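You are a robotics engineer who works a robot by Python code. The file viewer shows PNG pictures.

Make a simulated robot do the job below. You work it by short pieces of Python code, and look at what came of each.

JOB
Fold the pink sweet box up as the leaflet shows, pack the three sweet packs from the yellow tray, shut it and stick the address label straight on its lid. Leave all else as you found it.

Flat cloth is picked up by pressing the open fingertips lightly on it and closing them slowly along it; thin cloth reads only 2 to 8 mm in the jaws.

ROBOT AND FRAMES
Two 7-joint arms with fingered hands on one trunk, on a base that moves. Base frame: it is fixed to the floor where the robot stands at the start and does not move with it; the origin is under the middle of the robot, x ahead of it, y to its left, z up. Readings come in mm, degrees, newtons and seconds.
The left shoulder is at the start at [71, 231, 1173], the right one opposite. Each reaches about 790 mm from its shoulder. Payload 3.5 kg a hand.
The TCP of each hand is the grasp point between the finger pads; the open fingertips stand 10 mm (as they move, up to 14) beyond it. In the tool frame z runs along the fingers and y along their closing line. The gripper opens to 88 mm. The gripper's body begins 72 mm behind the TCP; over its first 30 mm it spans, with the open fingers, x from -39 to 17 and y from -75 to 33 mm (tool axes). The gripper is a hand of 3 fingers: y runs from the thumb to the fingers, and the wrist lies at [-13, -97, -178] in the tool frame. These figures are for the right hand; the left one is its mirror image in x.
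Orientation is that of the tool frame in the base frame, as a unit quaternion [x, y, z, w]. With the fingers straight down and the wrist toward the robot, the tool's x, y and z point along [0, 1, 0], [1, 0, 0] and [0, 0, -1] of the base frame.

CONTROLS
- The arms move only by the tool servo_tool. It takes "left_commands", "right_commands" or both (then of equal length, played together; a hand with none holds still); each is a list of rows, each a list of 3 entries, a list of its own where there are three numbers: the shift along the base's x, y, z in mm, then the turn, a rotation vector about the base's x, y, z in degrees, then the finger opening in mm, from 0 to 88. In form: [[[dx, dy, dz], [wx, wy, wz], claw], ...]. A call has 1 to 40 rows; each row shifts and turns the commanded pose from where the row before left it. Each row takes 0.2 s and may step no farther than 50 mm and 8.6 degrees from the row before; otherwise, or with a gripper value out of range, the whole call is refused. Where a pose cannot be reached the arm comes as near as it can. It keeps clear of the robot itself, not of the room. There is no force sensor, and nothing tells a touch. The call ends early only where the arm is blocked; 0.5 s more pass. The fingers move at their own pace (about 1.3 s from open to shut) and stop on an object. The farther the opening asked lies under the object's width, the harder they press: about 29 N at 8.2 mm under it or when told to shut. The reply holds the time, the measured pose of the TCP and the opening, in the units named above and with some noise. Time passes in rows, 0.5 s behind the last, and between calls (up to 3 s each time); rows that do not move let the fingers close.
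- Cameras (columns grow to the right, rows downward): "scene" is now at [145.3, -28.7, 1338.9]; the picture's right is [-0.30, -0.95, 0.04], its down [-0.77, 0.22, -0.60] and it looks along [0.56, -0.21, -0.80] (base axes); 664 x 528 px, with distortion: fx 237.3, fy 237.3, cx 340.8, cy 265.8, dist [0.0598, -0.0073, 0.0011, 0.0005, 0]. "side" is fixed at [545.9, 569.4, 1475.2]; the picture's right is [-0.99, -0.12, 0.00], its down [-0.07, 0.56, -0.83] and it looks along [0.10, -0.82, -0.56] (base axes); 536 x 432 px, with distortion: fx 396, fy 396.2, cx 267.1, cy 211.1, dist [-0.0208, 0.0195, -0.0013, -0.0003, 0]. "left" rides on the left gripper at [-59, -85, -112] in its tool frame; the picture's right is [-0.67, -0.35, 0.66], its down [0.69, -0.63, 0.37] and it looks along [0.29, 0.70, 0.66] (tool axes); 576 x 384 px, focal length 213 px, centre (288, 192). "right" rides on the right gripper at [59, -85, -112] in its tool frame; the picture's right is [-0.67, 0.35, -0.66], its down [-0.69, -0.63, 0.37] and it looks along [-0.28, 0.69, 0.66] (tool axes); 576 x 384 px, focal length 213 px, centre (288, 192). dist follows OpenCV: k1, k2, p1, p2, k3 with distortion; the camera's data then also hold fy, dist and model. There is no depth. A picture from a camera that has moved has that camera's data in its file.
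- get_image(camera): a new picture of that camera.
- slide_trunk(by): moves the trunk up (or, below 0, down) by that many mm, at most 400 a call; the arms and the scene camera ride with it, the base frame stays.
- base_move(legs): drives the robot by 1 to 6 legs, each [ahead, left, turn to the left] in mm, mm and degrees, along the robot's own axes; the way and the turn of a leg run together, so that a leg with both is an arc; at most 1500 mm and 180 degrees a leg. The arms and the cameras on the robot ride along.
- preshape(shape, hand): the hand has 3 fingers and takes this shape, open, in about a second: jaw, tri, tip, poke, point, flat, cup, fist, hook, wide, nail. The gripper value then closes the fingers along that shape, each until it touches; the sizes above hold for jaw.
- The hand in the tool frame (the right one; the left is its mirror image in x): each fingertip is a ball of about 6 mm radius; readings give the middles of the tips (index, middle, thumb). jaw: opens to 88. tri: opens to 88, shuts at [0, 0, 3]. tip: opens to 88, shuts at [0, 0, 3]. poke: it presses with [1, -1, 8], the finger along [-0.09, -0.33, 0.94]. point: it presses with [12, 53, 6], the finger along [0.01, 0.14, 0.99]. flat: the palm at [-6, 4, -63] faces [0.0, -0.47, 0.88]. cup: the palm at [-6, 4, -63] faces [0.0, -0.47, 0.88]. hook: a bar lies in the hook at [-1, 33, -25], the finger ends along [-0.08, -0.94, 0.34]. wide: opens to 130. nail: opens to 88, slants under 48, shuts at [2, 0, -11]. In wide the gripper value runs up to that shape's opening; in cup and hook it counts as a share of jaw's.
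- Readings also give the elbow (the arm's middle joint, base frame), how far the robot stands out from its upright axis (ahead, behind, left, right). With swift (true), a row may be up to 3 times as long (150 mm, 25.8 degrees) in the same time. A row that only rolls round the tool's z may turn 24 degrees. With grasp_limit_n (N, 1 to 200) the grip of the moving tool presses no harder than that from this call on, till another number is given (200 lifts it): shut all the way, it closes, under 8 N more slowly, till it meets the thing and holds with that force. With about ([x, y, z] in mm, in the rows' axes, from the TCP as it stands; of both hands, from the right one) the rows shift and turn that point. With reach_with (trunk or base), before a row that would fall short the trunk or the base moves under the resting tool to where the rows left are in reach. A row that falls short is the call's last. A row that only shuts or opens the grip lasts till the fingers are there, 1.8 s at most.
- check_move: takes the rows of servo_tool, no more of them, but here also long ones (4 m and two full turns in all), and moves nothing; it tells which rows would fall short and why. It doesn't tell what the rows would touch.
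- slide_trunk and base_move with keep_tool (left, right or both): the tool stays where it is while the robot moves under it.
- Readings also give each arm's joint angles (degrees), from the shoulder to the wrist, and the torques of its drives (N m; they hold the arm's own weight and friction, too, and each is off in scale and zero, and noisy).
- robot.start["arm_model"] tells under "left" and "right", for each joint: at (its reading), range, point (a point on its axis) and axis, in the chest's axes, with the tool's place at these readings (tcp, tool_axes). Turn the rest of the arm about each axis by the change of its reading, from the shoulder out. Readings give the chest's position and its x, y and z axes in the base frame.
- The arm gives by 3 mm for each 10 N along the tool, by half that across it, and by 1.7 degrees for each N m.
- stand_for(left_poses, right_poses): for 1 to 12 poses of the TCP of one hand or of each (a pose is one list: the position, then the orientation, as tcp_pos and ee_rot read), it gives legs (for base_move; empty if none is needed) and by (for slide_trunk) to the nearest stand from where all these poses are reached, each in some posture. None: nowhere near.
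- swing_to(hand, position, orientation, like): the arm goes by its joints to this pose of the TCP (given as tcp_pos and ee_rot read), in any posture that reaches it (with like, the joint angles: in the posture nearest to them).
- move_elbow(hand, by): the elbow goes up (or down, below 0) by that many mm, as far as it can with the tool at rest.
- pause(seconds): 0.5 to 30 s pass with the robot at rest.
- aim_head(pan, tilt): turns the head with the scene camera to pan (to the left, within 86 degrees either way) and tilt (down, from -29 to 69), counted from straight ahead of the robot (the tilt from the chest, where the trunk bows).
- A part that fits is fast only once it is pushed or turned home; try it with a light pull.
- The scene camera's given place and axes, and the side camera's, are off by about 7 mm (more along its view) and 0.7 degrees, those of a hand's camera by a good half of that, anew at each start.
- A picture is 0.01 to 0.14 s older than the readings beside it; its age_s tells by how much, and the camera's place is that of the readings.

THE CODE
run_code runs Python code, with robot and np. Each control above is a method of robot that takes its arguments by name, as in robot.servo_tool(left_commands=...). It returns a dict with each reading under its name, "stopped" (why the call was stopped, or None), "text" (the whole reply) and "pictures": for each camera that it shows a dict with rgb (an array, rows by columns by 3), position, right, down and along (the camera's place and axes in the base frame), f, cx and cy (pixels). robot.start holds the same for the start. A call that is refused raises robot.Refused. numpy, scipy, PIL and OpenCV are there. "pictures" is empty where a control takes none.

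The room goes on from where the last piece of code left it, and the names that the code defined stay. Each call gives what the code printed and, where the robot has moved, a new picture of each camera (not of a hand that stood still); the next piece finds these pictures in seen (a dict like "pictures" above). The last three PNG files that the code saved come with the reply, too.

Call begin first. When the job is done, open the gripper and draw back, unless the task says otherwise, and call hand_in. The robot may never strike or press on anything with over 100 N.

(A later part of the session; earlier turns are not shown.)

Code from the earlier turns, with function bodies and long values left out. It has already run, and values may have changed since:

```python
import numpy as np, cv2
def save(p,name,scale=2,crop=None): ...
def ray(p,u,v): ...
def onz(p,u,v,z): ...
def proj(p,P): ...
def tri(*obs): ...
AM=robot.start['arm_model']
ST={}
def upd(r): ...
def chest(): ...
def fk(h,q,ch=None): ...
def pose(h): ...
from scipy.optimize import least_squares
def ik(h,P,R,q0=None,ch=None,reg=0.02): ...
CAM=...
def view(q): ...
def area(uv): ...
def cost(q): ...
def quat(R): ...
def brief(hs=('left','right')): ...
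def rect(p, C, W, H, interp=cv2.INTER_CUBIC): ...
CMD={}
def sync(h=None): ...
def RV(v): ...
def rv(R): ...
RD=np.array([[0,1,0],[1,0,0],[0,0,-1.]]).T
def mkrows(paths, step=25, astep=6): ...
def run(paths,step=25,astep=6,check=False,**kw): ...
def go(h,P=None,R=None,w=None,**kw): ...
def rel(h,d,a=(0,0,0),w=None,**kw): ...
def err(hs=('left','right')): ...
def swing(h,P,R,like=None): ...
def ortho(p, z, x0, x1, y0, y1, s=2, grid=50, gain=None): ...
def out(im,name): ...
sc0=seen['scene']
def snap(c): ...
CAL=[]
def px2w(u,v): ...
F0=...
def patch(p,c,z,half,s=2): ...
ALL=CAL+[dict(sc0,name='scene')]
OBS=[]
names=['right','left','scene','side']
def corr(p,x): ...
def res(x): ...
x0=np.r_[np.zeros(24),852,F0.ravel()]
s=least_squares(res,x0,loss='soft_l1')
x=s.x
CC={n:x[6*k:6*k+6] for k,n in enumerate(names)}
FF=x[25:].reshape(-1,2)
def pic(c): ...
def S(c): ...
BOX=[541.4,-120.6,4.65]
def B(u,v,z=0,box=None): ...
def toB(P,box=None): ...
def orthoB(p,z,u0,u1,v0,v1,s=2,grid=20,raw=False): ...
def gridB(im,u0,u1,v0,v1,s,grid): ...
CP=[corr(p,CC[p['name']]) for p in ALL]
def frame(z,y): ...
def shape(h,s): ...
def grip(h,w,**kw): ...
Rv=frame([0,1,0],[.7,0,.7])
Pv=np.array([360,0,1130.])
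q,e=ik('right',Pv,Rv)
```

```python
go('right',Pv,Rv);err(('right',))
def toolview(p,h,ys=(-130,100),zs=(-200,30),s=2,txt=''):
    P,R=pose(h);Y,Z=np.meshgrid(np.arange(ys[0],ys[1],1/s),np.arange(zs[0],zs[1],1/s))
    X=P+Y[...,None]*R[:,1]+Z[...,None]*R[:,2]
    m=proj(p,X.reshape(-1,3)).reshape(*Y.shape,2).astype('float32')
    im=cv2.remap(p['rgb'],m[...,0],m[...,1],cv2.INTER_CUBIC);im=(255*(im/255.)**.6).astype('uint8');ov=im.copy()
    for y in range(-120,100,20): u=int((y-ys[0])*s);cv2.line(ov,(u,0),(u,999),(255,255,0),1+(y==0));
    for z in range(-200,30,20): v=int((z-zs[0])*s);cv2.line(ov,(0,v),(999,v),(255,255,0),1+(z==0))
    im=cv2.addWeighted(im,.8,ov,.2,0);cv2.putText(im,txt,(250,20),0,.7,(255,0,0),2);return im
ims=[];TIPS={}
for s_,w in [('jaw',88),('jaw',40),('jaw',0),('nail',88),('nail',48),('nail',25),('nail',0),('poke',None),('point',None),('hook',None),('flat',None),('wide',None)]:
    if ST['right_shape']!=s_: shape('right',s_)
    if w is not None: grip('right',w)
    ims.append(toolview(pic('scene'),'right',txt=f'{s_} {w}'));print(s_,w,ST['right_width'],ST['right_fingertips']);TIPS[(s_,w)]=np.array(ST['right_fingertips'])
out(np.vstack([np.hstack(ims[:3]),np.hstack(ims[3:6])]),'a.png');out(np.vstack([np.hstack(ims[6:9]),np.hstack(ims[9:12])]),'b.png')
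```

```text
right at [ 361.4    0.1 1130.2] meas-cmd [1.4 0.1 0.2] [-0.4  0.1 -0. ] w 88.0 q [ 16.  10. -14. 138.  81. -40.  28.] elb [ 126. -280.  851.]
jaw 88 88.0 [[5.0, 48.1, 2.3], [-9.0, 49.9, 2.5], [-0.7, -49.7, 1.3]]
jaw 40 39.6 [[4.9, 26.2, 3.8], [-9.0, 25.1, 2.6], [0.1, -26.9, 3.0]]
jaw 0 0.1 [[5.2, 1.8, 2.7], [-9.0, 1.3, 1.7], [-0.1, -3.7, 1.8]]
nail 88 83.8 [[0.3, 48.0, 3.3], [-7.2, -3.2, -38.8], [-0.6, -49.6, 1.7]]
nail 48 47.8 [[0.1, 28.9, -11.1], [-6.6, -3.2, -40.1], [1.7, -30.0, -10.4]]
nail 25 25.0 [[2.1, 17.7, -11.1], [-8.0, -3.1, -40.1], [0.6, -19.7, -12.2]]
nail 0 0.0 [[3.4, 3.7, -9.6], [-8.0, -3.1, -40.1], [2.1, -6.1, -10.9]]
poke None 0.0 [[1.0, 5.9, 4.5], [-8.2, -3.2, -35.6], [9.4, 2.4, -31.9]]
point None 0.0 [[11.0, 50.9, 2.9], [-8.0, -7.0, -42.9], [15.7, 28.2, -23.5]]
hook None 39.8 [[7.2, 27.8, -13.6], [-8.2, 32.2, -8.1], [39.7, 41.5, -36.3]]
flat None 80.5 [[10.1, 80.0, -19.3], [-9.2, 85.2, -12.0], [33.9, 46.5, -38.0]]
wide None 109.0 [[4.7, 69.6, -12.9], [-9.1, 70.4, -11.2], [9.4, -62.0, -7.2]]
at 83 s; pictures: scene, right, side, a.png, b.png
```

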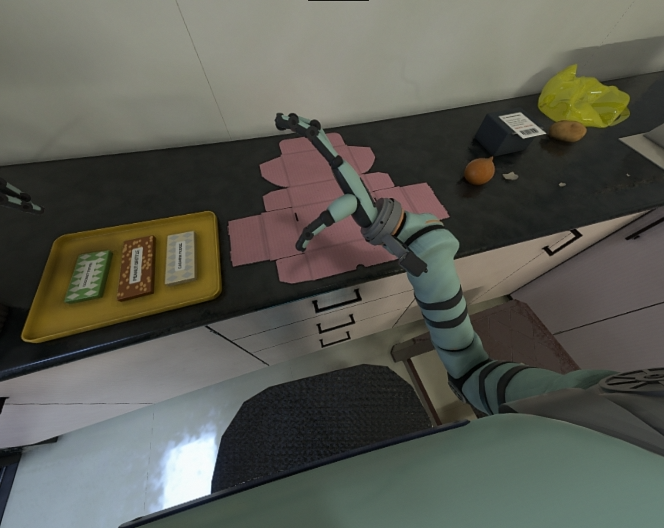

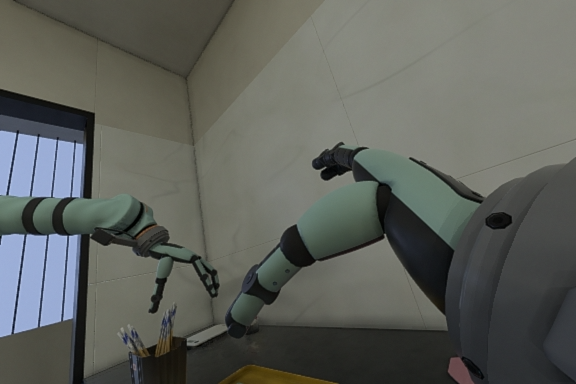

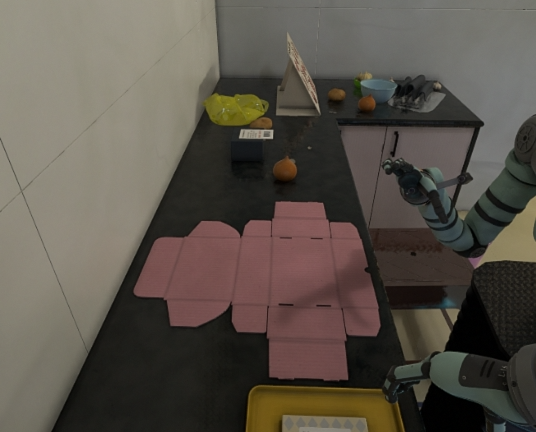

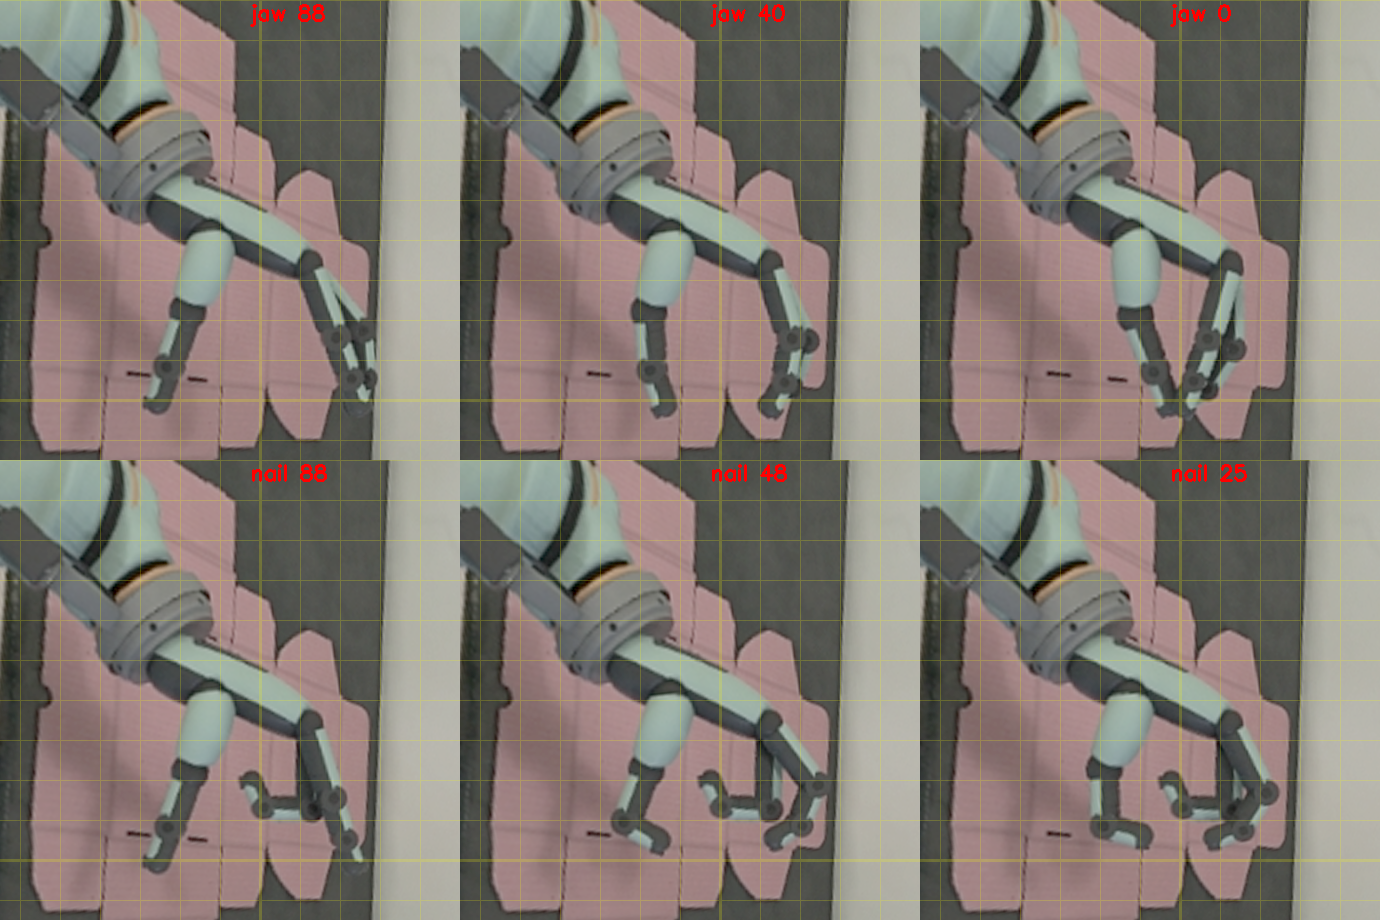

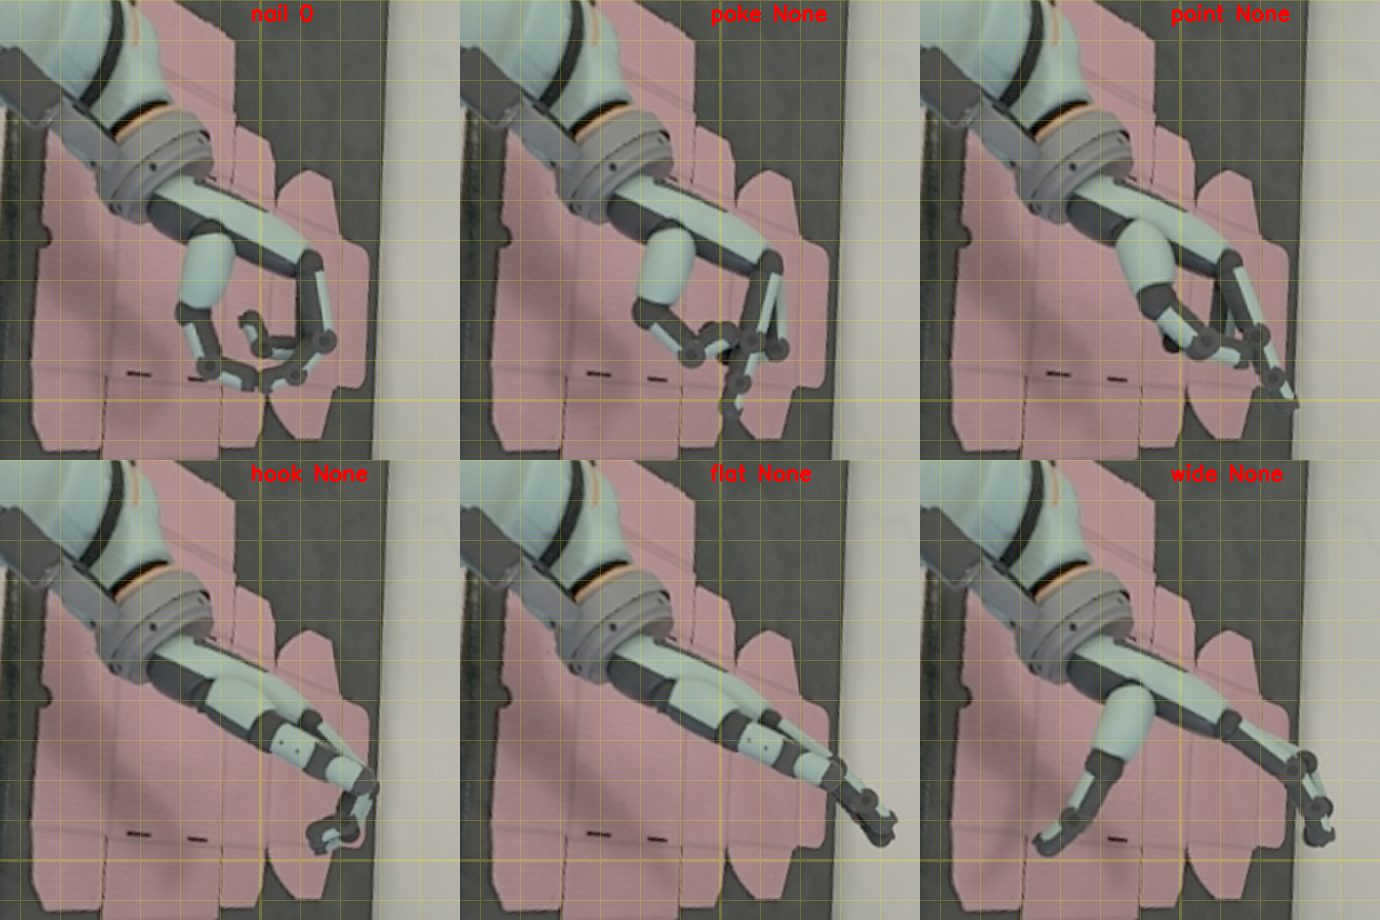

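```python
def RB(yaw=0,pitch=0,roll=0):
    # tool down; pitch>0 tips tool z toward tool +y; roll>0 tips tool z toward tool +x; yaw about vertical from box u
    return RV([0,0,BOX[2]+yaw])@RD@RV([-pitch,0,0])@RV([0,roll,0])
def tips(h):
    P,R=pose(h);return P+np.array(ST[h+'_fingertips'])@R.T
def tb(hs=('left','right')):
    for h in hs:
        P,R=pose(h);print(h,'tipsB',toB(tips(h)).round(1).tolist(),'dev',toB(P)-toB(CMD[h][0]),rv(R@CMD[h][1].T),'w',ST[h+'_width'],'q',np.array(ST[h+'_joint angles']).round(0),'elb',np.array(ST[h+'_elbow']).round(0))
def at(pt,R,off): return (np.array(pt)-R@np.array(off,float),R)
shape('right','nail');grip('right',48)
print(RB(0,10))
TH=np.array([1.7,-30,-10.4])
R=RB(0,8)
go('right',*at(B(-168,-50,90),R,TH))
go('left',B(0,55,80),RB(-70),60)
tb()
for z in (20,12,10,9,8,7,6):
    go('left',B(0,55,z));tb(('left',))
```

```text
[[-0.1  1.   0.2]
 [ 1.   0.1  0. ]
 [ 0.   0.2 -1. ]]
left tipsB [[3.9, 21.1, 73.9], [17.0, 25.7, 74.9], [-14.4, 89.8, 75.8]] dev [-2.9  1.7 -2. ] [-0.1  0.3 -0.2] w 58.9 q [ 76.  26. -54.  83.  91. -76.  21.] elb [ 360.  274. 1065.]
right tipsB [[-139.0, 84.6, 255.8], [-167.2, 53.7, 239.6], [-188.0, 81.3, 218.8]] dev [-24.  144.6 150.3] [ 64.7 -19.8  28.7] w 48.6 q [ 13.  -1.  -0. 144.  80. -77.  42.] elb [ 107. -231.  846.]
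left tipsB [[4.9, 24.4, 17.0], [17.1, 28.6, 18.3], [-14.5, 92.6, 19.1]] dev [-2.9  4.5  1.3] [-0.2  0.2 -0.1] w 58.6 q [ 70.  24. -56.  80.  85. -70.  16.] elb [ 346.  275. 1036.]
left tipsB [[5.3, 21.8, 8.9], [17.5, 26.0, 10.2], [-14.1, 90.0, 11.0]] dev [-2.5  2.   1.2] [-0.2  0.2 -0.1] w 58.6 q [ 70.  23. -56.  79.  84. -69.  15.] elb [ 344.  271. 1028.]
left tipsB [[3.4, 20.7, 7.0], [15.6, 24.9, 8.3], [-16.0, 88.9, 9.0]] dev [-4.4  0.8  1.3] [-0.1  0.1 -0.1] w 58.6 q [ 70.  23. -56.  79.  84. -69.  15.] elb [ 343.  268. 1028.]
left tipsB [[4.7, 22.1, 6.0], [16.9, 26.3, 7.4], [-14.6, 90.3, 8.0]] dev [-3.1  2.2  1.3] [-0.2  0.1 -0.1] w 59.2 q [ 69.  23. -56.  79.  84. -68.  15.] elb [ 345.  271. 1031.]
left tipsB [[4.5, 21.7, 5.8], [16.7, 25.9, 7.1], [-14.7, 90.0, 7.6]] dev [-3.2  1.9  2. ] [-0.4  0.2 -0.2] w 59.2 q [ 69.  23. -56.  79.  84. -68.  15.] elb [ 347.  272. 1029.]
left tipsB [[4.8, 20.7, 6.4], [17.9, 26.3, 8.0], [-15.2, 90.8, 8.0]] dev [-2.9  0.9  3.5] [-0.5  0.  -0.2] w 58.7 q [ 69.  23. -56.  79.  84. -68.  14.] elb [ 347.  271. 1028.]
left tipsB [[4.6, 20.9, 6.3], [17.9, 25.7, 8.3], [-15.1, 90.0, 8.4]] dev [-3.1  1.1  4.4] [-0.5  0.  -0.2] w 58.5 q [ 69.  23. -56.  79.  84. -68.  14.] elb [ 346.  271. 1029.]
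at 95 s; pictures: scene, right, left, side
```

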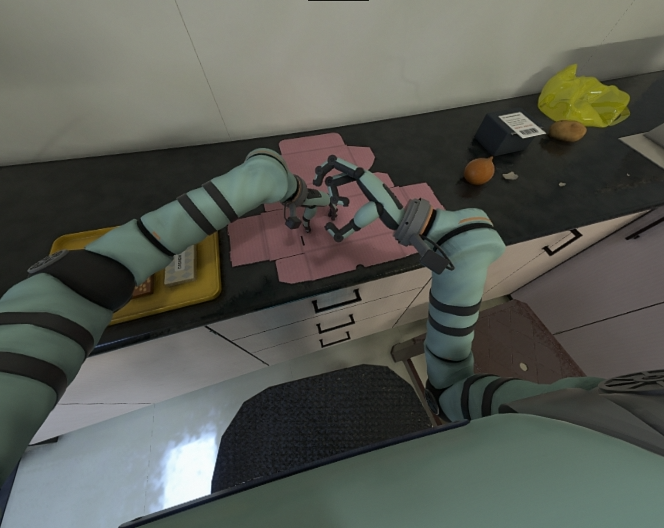

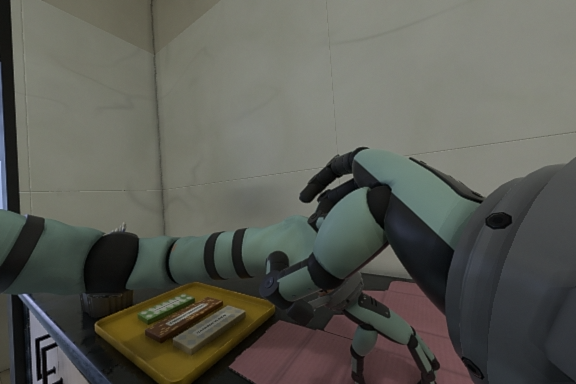

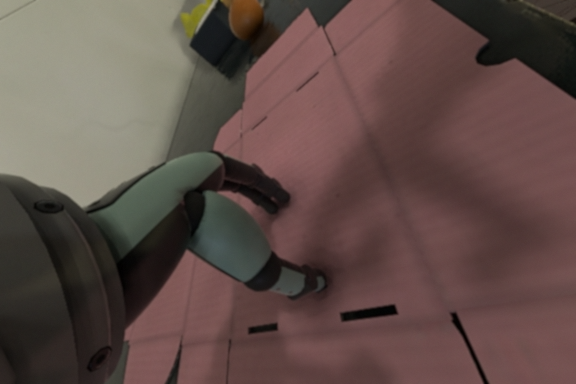

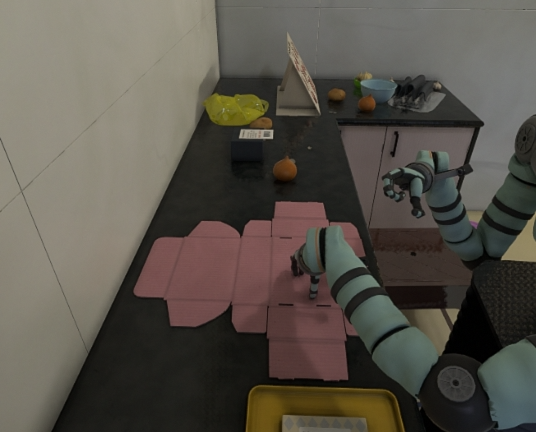

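```python
def run(paths,step=25,astep=6,check=False,**kw):
    rows,poses=mkrows(paths,step,astep);hs=list(rows);n=len(rows[hs[0]])
    if check:
        r=robot.check_move(**{h+'_commands':rows[h][:40] for h in hs});print(n,r['text']);return r
    for i in range(0,n,40):
        r=upd(robot.servo_tool(**{h+'_commands':rows[h][i:i+40] for h in hs},**kw))
        for h in hs: CMD[h]=list(poses[h][min(i+40,n)-1])
        extra=[l for l in r['text'].split('\n') if l.split(':')[0] not in r]
        bad=r['stopped'] or any('short' in l for l in extra) or any(np.linalg.norm(pose(h)[0]-CMD[h][0])>20 for h in hs)
        if extra: print('NOTE',extra)
        if bad:
            print('STOPPED',r['stopped'],[k for k in r if k not in robot.start])
            for h in hs: sync(h)
            raise RuntimeError('move fell short')
    return True
def fine(h):
    # make the measured pose agree with CMD (free air only)
    P,R=pose(h);T=list(CMD[h]);CMD[h]=[P,R,T[2]];go(h,T[0],T[1]) 
sync('right')
R=RB(0,8);P,_=at(B(-168,-60,120),R,TH)
q,e=ik('right',P,R,q0=[40,80,-10,125,100,-100,80]);print(q,e,fk('right',q)[2][3])
go('right',CMD['right'][0]+[20,-150,0]);
swing('right',P,R,q);tb()
```

```text
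[  29.8   16.9   -3.5  141.    85.9 -161.    91.4] 13.982231682006914 [ 200.3 -308.4  884.9]
left tipsB [[4.0, 20.4, 7.9], [17.7, 24.6, 7.7], [-15.5, 91.3, 7.1]] dev [-2.7  1.1  4.5] [-0.6 -0.1 -0.1] w 60.3 q [ 69.  23. -55.  79.  84. -69.  15.] elb [ 346.  272. 1023.]
right tipsB [[-107.7, -61.3, 128.2], [-144.9, -67.7, 152.4], [-168.6, -60.5, 120.7]] dev [0.8 0.6 0. ] [ 0.  -0.3 -0.3] w 48.6 q [-64. 137.  66. 140.  60. -70. 122.] elb [ 215. -456. 1266.]
at 102 s; pictures: scene, right, side
```

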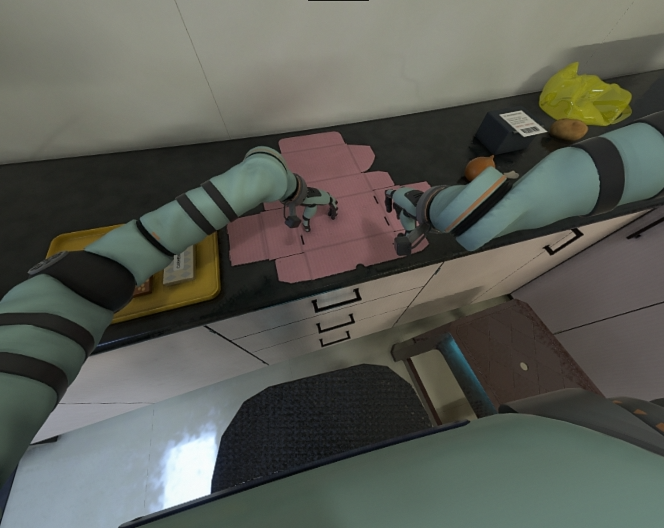

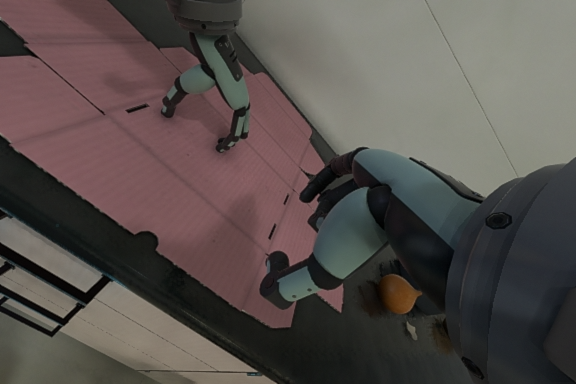

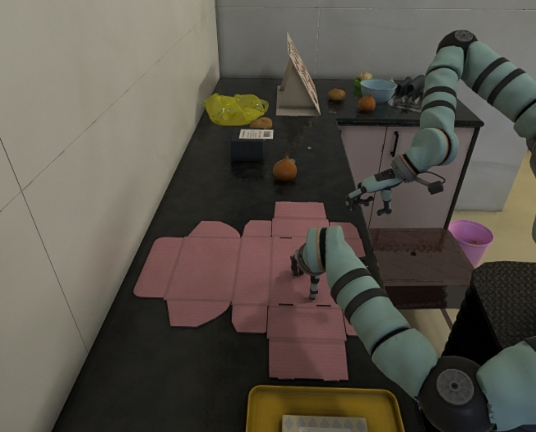

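```python
go('left',B(0,70,60))
r=upd(robot.slide_trunk(by=80));brief();sync();print(ST['trunk travel left (down, up)'])
def ikbest(h,P,R,n=8,show=False):
    rg=np.array(AM[h]['range']);sols=[]
    seeds=[[50,60,-20,110,100,-100,60],[70,40,-50,90,100,-80,20],[30,80,10,110,110,-90,30],[80,60,-50,120,100,-100,100],[50,50,-20,80,130,-110,-20],[20,40,0,100,80,-30,0],[60,90,-30,110,100,-60,40]]
    for q0 in seeds[:n]:
        q,e=ik(h,P,R,q0=q0,reg=0.03)
        m=np.minimum(q-rg[:,0],rg[:,1]-q).min();el=fk(h,q)[2][3]
        sols.append((e*10+max(0,25-m)+max(0,1050-el[2])*.1+max(0,abs(q[5])-110)*.3,q,e,el))
    sols.sort(key=lambda s:s[0])
    if show:
        for s in sols[:3]: print(round(s[0],1),s[1].round(0),round(s[2],1),s[3].round(0))
    return sols[0][1]
R=RB(0,8);P,_=at(B(-168,-60,100),R,TH)
q=ikbest('right',P,R,show=True)
```

```text
left [533.9 -50.  990.8] [0.977, 0.212, -0.003, -0.001] w 60.4 q [70.4, 24.0, -55.1, 75.7, 91.9, -71.9, 12.2] elb [331.9, 273.7, 1144.4]
right [ 412.4 -193.9 1044.6] [0.677, 0.733, 0.054, 0.048] w 48.6 q [-52.6, 146.7, 47.2, 135.2, 53.5, -57.1, 127.7] elb [196.8, -414.6, 1397.6]
t 104.3 stopped None chest [-8.7, -0.4, 1230.5] [0.998, 0.0, -0.0633] base [-2.3, 0.1, 0.1]
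[-305.0, 150.0]
15.9 [ 29.  58. -44. 134.  46. -93.  93.] 0.1 [ 163. -472. 1085.]
16.5 [ 44.  67. -63. 135.  44. -86. 106.] 0.0 [ 197. -484. 1151.]
16.9 [ 19.  48. -32. 134.  46. -98.  82.] 0.0 [ 136. -445. 1033.]
at 104 s; pictures: scene, right, left, side
```

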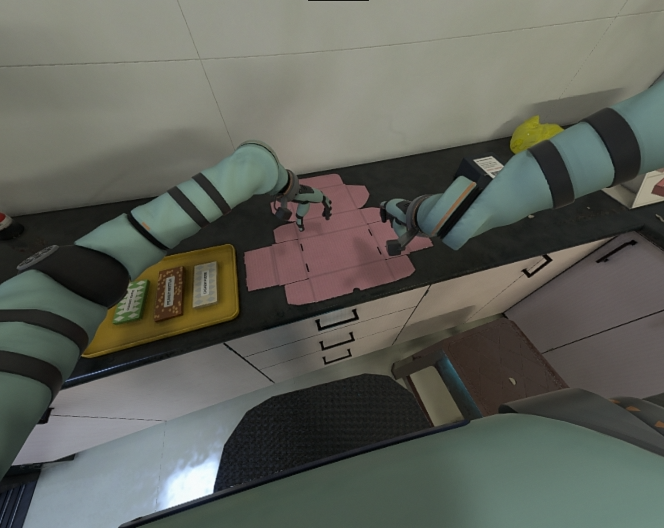

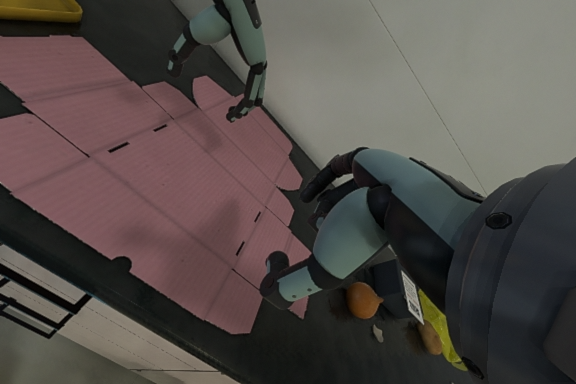

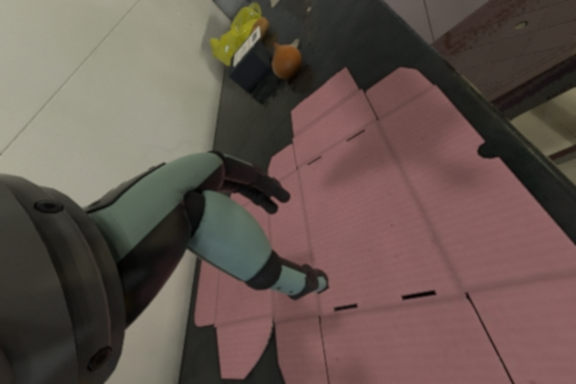

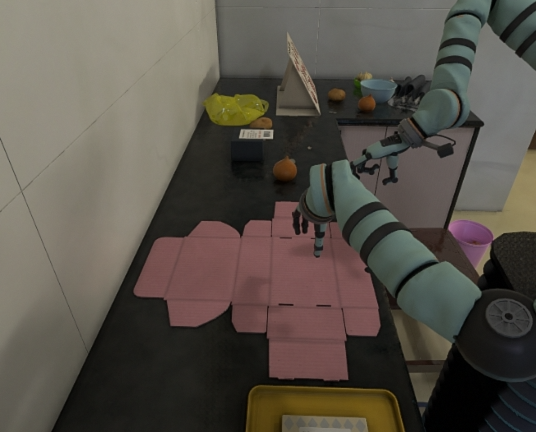

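```python
R=RB(15,8);P,_=at(B(-168,-60,100),R,TH)
q=ikbest('right',P,R,show=True)
swing('right',P,R,q)
go('left',B(0,60,30),RB(-70),60);fine('left')
go('left',B(0,60,5.5),step=8)
go('right',*at(B(-168,-60,20),R,TH));fine('right');tb()
for z in (10,8,6,5,4,3,2):
    go('right',*at(B(-168,-60,z),R,TH));tb(('right',))
save(pic('right'),'a.png',4,(180,150,400,350))
```

```text
14.3 [ 27.  62. -42. 133.  48. -75.  73.] 0.1 [ 154. -485. 1100.]
14.7 [ 17.  50. -28. 132.  52. -84.  61.] 0.0 [ 125. -455. 1039.]
15.0 [ 42.  71. -60. 133.  43. -68.  84.] 0.1 [ 182. -495. 1159.]
left tipsB [[7.0, 25.8, 7.9], [21.2, 30.3, 7.9], [-12.5, 96.5, 8.1]] dev [0.3 1.5 5.1] [-0.3 -0.5  0.1] w 59.4 q [ 61.  14. -57.  60.  82. -57.  -4.] elb [ 303.  241. 1085.]
right tipsB [[-110.9, -46.6, 27.8], [-144.9, -62.6, 52.2], [-169.9, -62.0, 20.6]] dev [-0.9 -0.3 -0.3] [0.1 0.1 0.1] w 48.6 q [ 20.  55. -46. 123.  34. -65.  67.] elb [ 124. -469. 1056.]
right tipsB [[-111.8, -46.9, 17.1], [-145.8, -63.0, 41.6], [-170.8, -62.3, 10.0]] dev [-1.8 -0.6 -0.9] [0.1 0.1 0. ] w 48.6 q [ 19.  54. -46. 122.  32. -63.  66.] elb [ 126. -467. 1049.]
right tipsB [[-111.1, -46.6, 14.6], [-145.2, -62.6, 39.1], [-170.2, -61.9, 7.5]] dev [-1.2 -0.3 -1.4] [0.1 0.1 0. ] w 48.6 q [ 19.  54. -46. 122.  32. -63.  66.] elb [ 127. -464. 1050.]
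right tipsB [[-109.5, -46.9, 12.9], [-143.5, -62.9, 37.4], [-168.5, -62.2, 5.8]] dev [ 0.5 -0.6 -1.1] [0.1 0.1 0. ] w 48.6 q [ 19.  54. -46. 121.  32. -63.  66.] elb [ 126. -466. 1052.]
right tipsB [[-110.8, -47.0, 11.6], [-144.8, -63.0, 36.1], [-169.8, -62.3, 4.5]] dev [-0.8 -0.7 -1.4] [0.1 0.1 0. ] w 48.6 q [ 19.  54. -46. 121.  32. -62.  66.] elb [ 126. -467. 1050.]
right tipsB [[-110.9, -45.9, 12.0], [-144.9, -61.9, 36.5], [-168.1, -62.2, 4.4]] dev [-0.9  0.4  0. ] [-0.   0.2  0. ] w 48.6 q [ 19.  54. -46. 121.  32. -63.  66.] elb [ 125. -468. 1047.]
right tipsB [[-110.9, -45.8, 12.0], [-144.8, -61.8, 36.5], [-168.1, -62.2, 4.5]] dev [-0.9  0.4  1. ] [-0.1  0.2  0.1] w 48.6 q [ 19.  54. -46. 121.  32. -63.  66.] elb [ 125. -468. 1047.]
right tipsB [[-110.3, -46.9, 11.7], [-144.3, -62.9, 36.2], [-168.0, -62.2, 5.0]] dev [-0.4 -0.6  1.7] [-0.1  0.2  0.1] w 47.9 q [ 19.  54. -46. 121.  32. -63.  66.] elb [ 125. -468. 1047.]
at 117 s; pictures: scene, right, left, side, a.png
```

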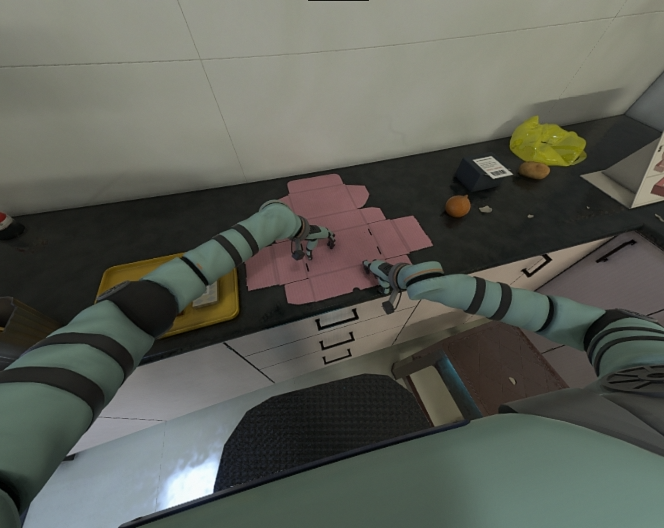

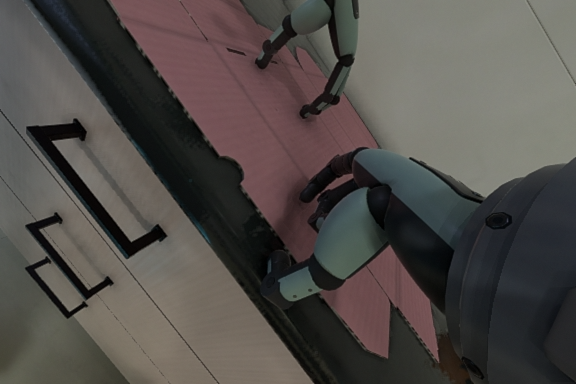

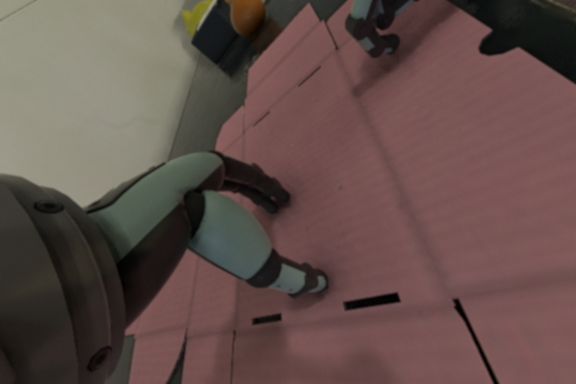

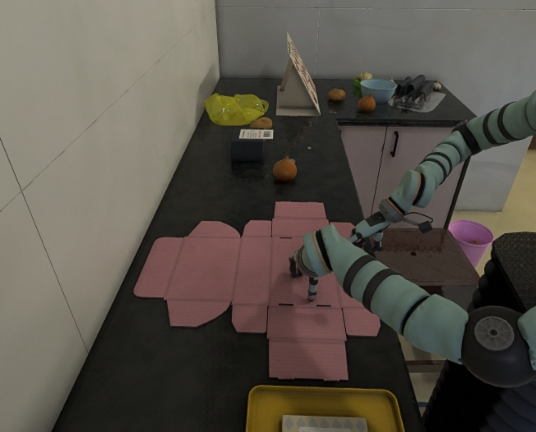

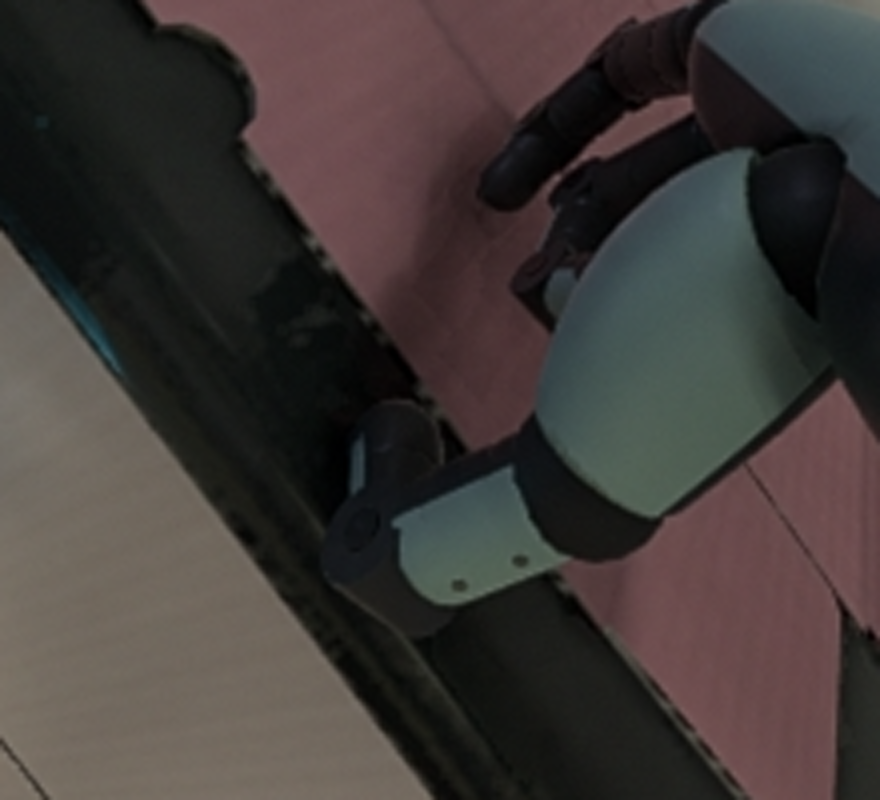

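```python
go('right',*at(B(-168,-60,4),R,TH))
ims=[]
for u in (-160,-156,-152,-148,-144,-140):
    go('right',*at(B(u,-60,4),R,TH),step=2);tb(('right',))
    ims.append(cv2.resize(pic('right')['rgb'][170:350,180:380],None,fx=2,fy=2,interpolation=cv2.INTER_CUBIC))
    if (toB(pose('right')[0])-toB(CMD['right'][0]))[0]<-4: break
while len(ims)<6: ims.append(ims[-1]*0)
out((255*(np.vstack([np.hstack(ims[:3]),np.hstack(ims[3:])])/255.)**.6).astype('uint8'),'a.png')
```

```text
right tipsB [[-103.4, -45.4, 12.7], [-137.4, -61.4, 37.1], [-162.4, -59.4, 4.7]] dev [-1.4  0.9  0.6] [0.1 0.1 0.1] w 48.2 q [ 20.  53. -46. 120.  32. -62.  65.] elb [ 130. -460. 1045.]
right tipsB [[-99.7, -48.8, 12.5], [-133.7, -64.8, 37.0], [-158.3, -64.9, 5.1]] dev [-1.8 -2.5  0.5] [0.  0.3 0. ] w 48.2 q [ 21.  53. -46. 119.  33. -62.  65.] elb [ 133. -461. 1047.]
right tipsB [[-96.4, -47.7, 13.6], [-130.4, -63.7, 38.1], [-155.0, -63.8, 6.2]] dev [-2.5 -1.4  1.6] [0.  0.3 0. ] w 48.2 q [ 21.  53. -46. 118.  33. -62.  64.] elb [ 136. -461. 1051.]
right tipsB [[-91.8, -46.0, 11.1], [-125.7, -62.0, 35.6], [-150.4, -62.1, 3.7]] dev [-1.8  0.4 -0.9] [0.  0.3 0. ] w 48.2 q [ 22.  53. -47. 118.  34. -62.  64.] elb [ 142. -456. 1048.]
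right tipsB [[-88.6, -49.0, 11.5], [-122.5, -65.0, 36.1], [-147.2, -65.1, 4.3]] dev [-2.7 -2.7 -0.4] [-0.   0.3  0. ] w 48.8 q [ 22.  52. -47. 117.  34. -62.  64.] elb [ 141. -460. 1049.]
right tipsB [[-84.4, -45.3, 13.2], [-118.4, -61.3, 37.7], [-141.8, -60.3, 5.6]] dev [-2.5  1.   1.2] [-0.   0.2  0.1] w 47.8 q [ 23.  53. -47. 116.  34. -61.  64.] elb [ 147. -459. 1048.]
at 123 s; pictures: scene, right, left, side, a.png
```

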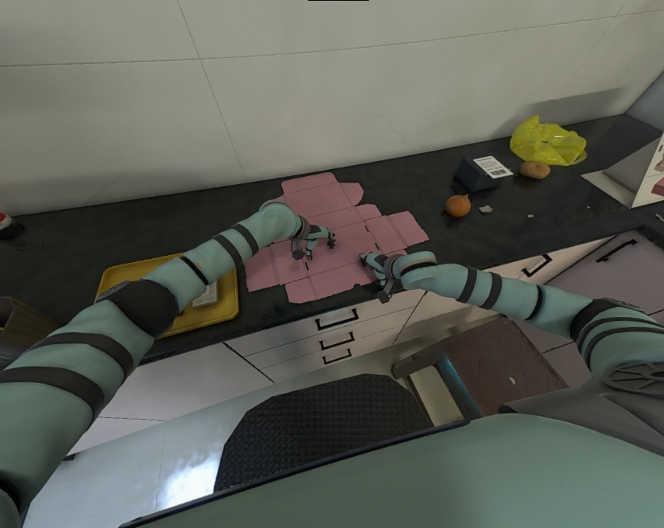

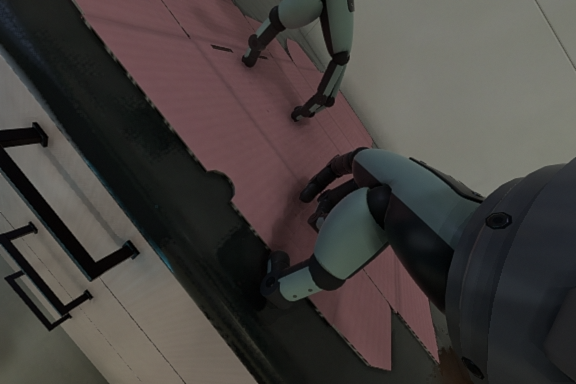

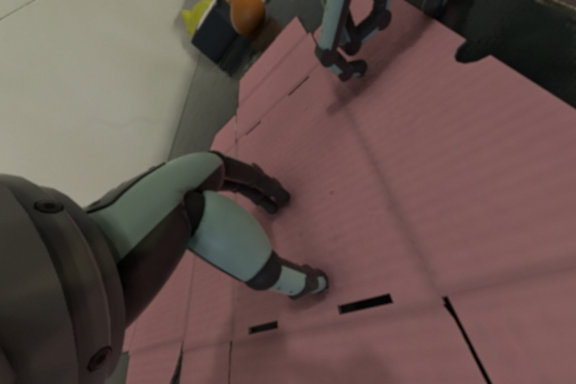

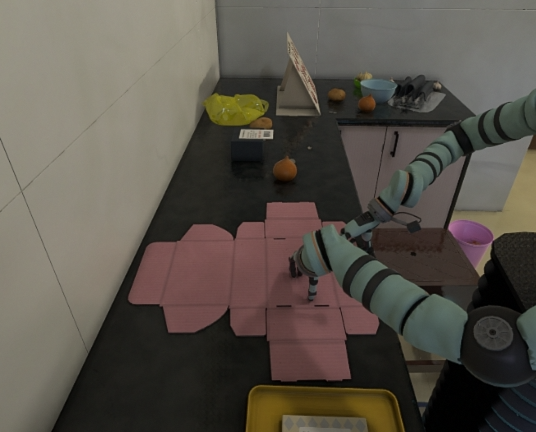

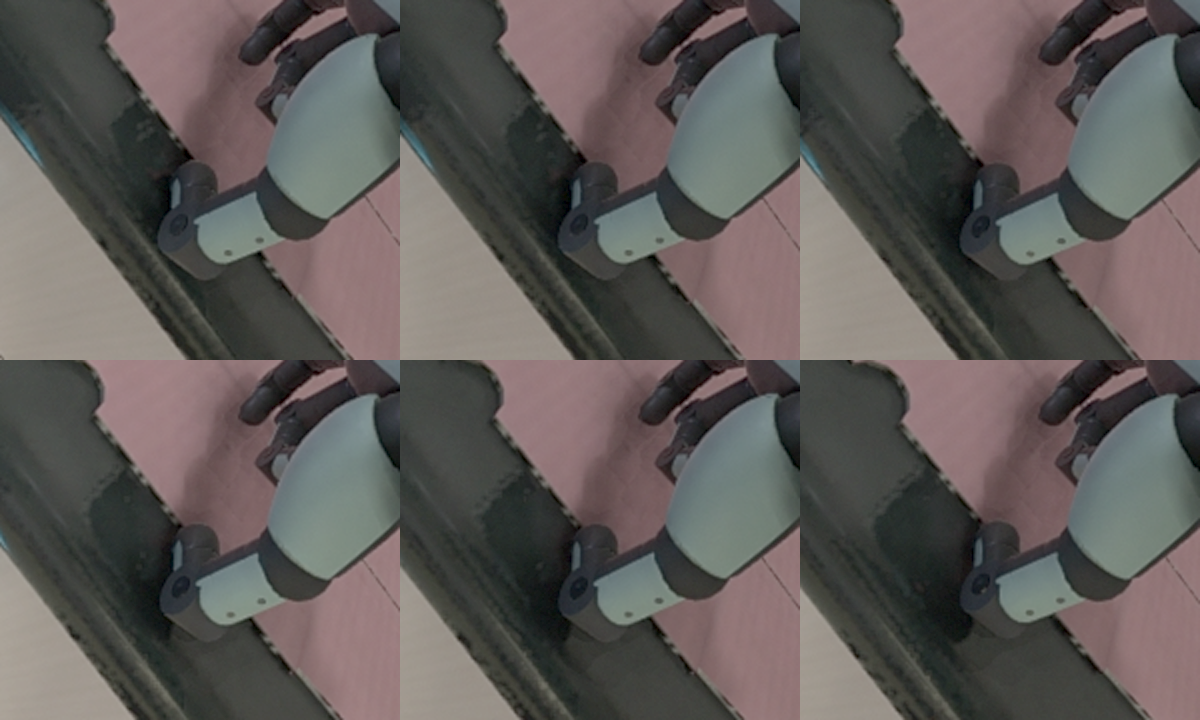

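```python
rel('left',[0,0,-2])
ims=[]
for u,z in ((-138,6),(-136,9),(-134,13),(-132,18)):
    go('right',*at(B(u,-60,z),R,TH),step=2);tb(('right',))
    ims.append(cv2.resize(pic('right')['rgb'][170:350,180:380],None,fx=2,fy=2,interpolation=cv2.INTER_CUBIC))
out((255*(np.vstack([np.hstack(ims[:2]),np.hstack(ims[2:])])/255.)**.6).astype('uint8'),'a.png');tb()
```

```text
right tipsB [[-83.0, -48.0, 13.1], [-117.0, -64.1, 37.5], [-141.9, -63.6, 5.9]] dev [-3.  -1.7 -1. ] [0.  0.  0.1] w 48.3 q [ 24.  52. -47. 116.  34. -61.  64.] elb [ 149. -458. 1049.]
right tipsB [[-80.9, -47.7, 15.5], [-115.0, -63.8, 39.9], [-139.4, -62.0, 8.0]] dev [-2.9 -1.4 -1.6] [0.1 0.1 0.1] w 48.3 q [ 24.  53. -47. 116.  35. -61.  64.] elb [ 151. -457. 1053.]
right tipsB [[-76.5, -46.4, 19.7], [-110.5, -62.4, 44.1], [-134.5, -62.0, 12.1]] dev [-0.5 -0.1 -1.4] [0.1 0.1 0.1] w 47.8 q [ 25.  53. -47. 116.  36. -62.  64.] elb [ 152. -456. 1054.]
right tipsB [[-75.9, -46.6, 24.1], [-109.9, -62.7, 48.5], [-133.6, -62.7, 16.8]] dev [-1.9 -0.3 -2. ] [0.1 0.1 0.1] w 48.4 q [ 25.  53. -47. 116.  37. -62.  64.] elb [ 153. -457. 1054.]
left tipsB [[7.5, 23.7, 8.2], [22.4, 28.5, 8.7], [-11.7, 93.4, 9.5]] dev [ 0.6 -0.7  7.5] [-0.2 -0.6  0.3] w 59.3 q [ 61.  14. -57.  60.  82. -57.  -4.] elb [ 305.  238. 1081.]
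right tipsB [[-75.9, -46.6, 24.1], [-109.9, -62.7, 48.5], [-133.6, -62.7, 16.8]] dev [-1.9 -0.3 -2. ] [0.1 0.1 0.1] w 48.4 q [ 25.  53. -47. 116.  37. -62.  64.] elb [ 153. -457. 1054.]
at 127 s; pictures: scene, right, side, a.png
```

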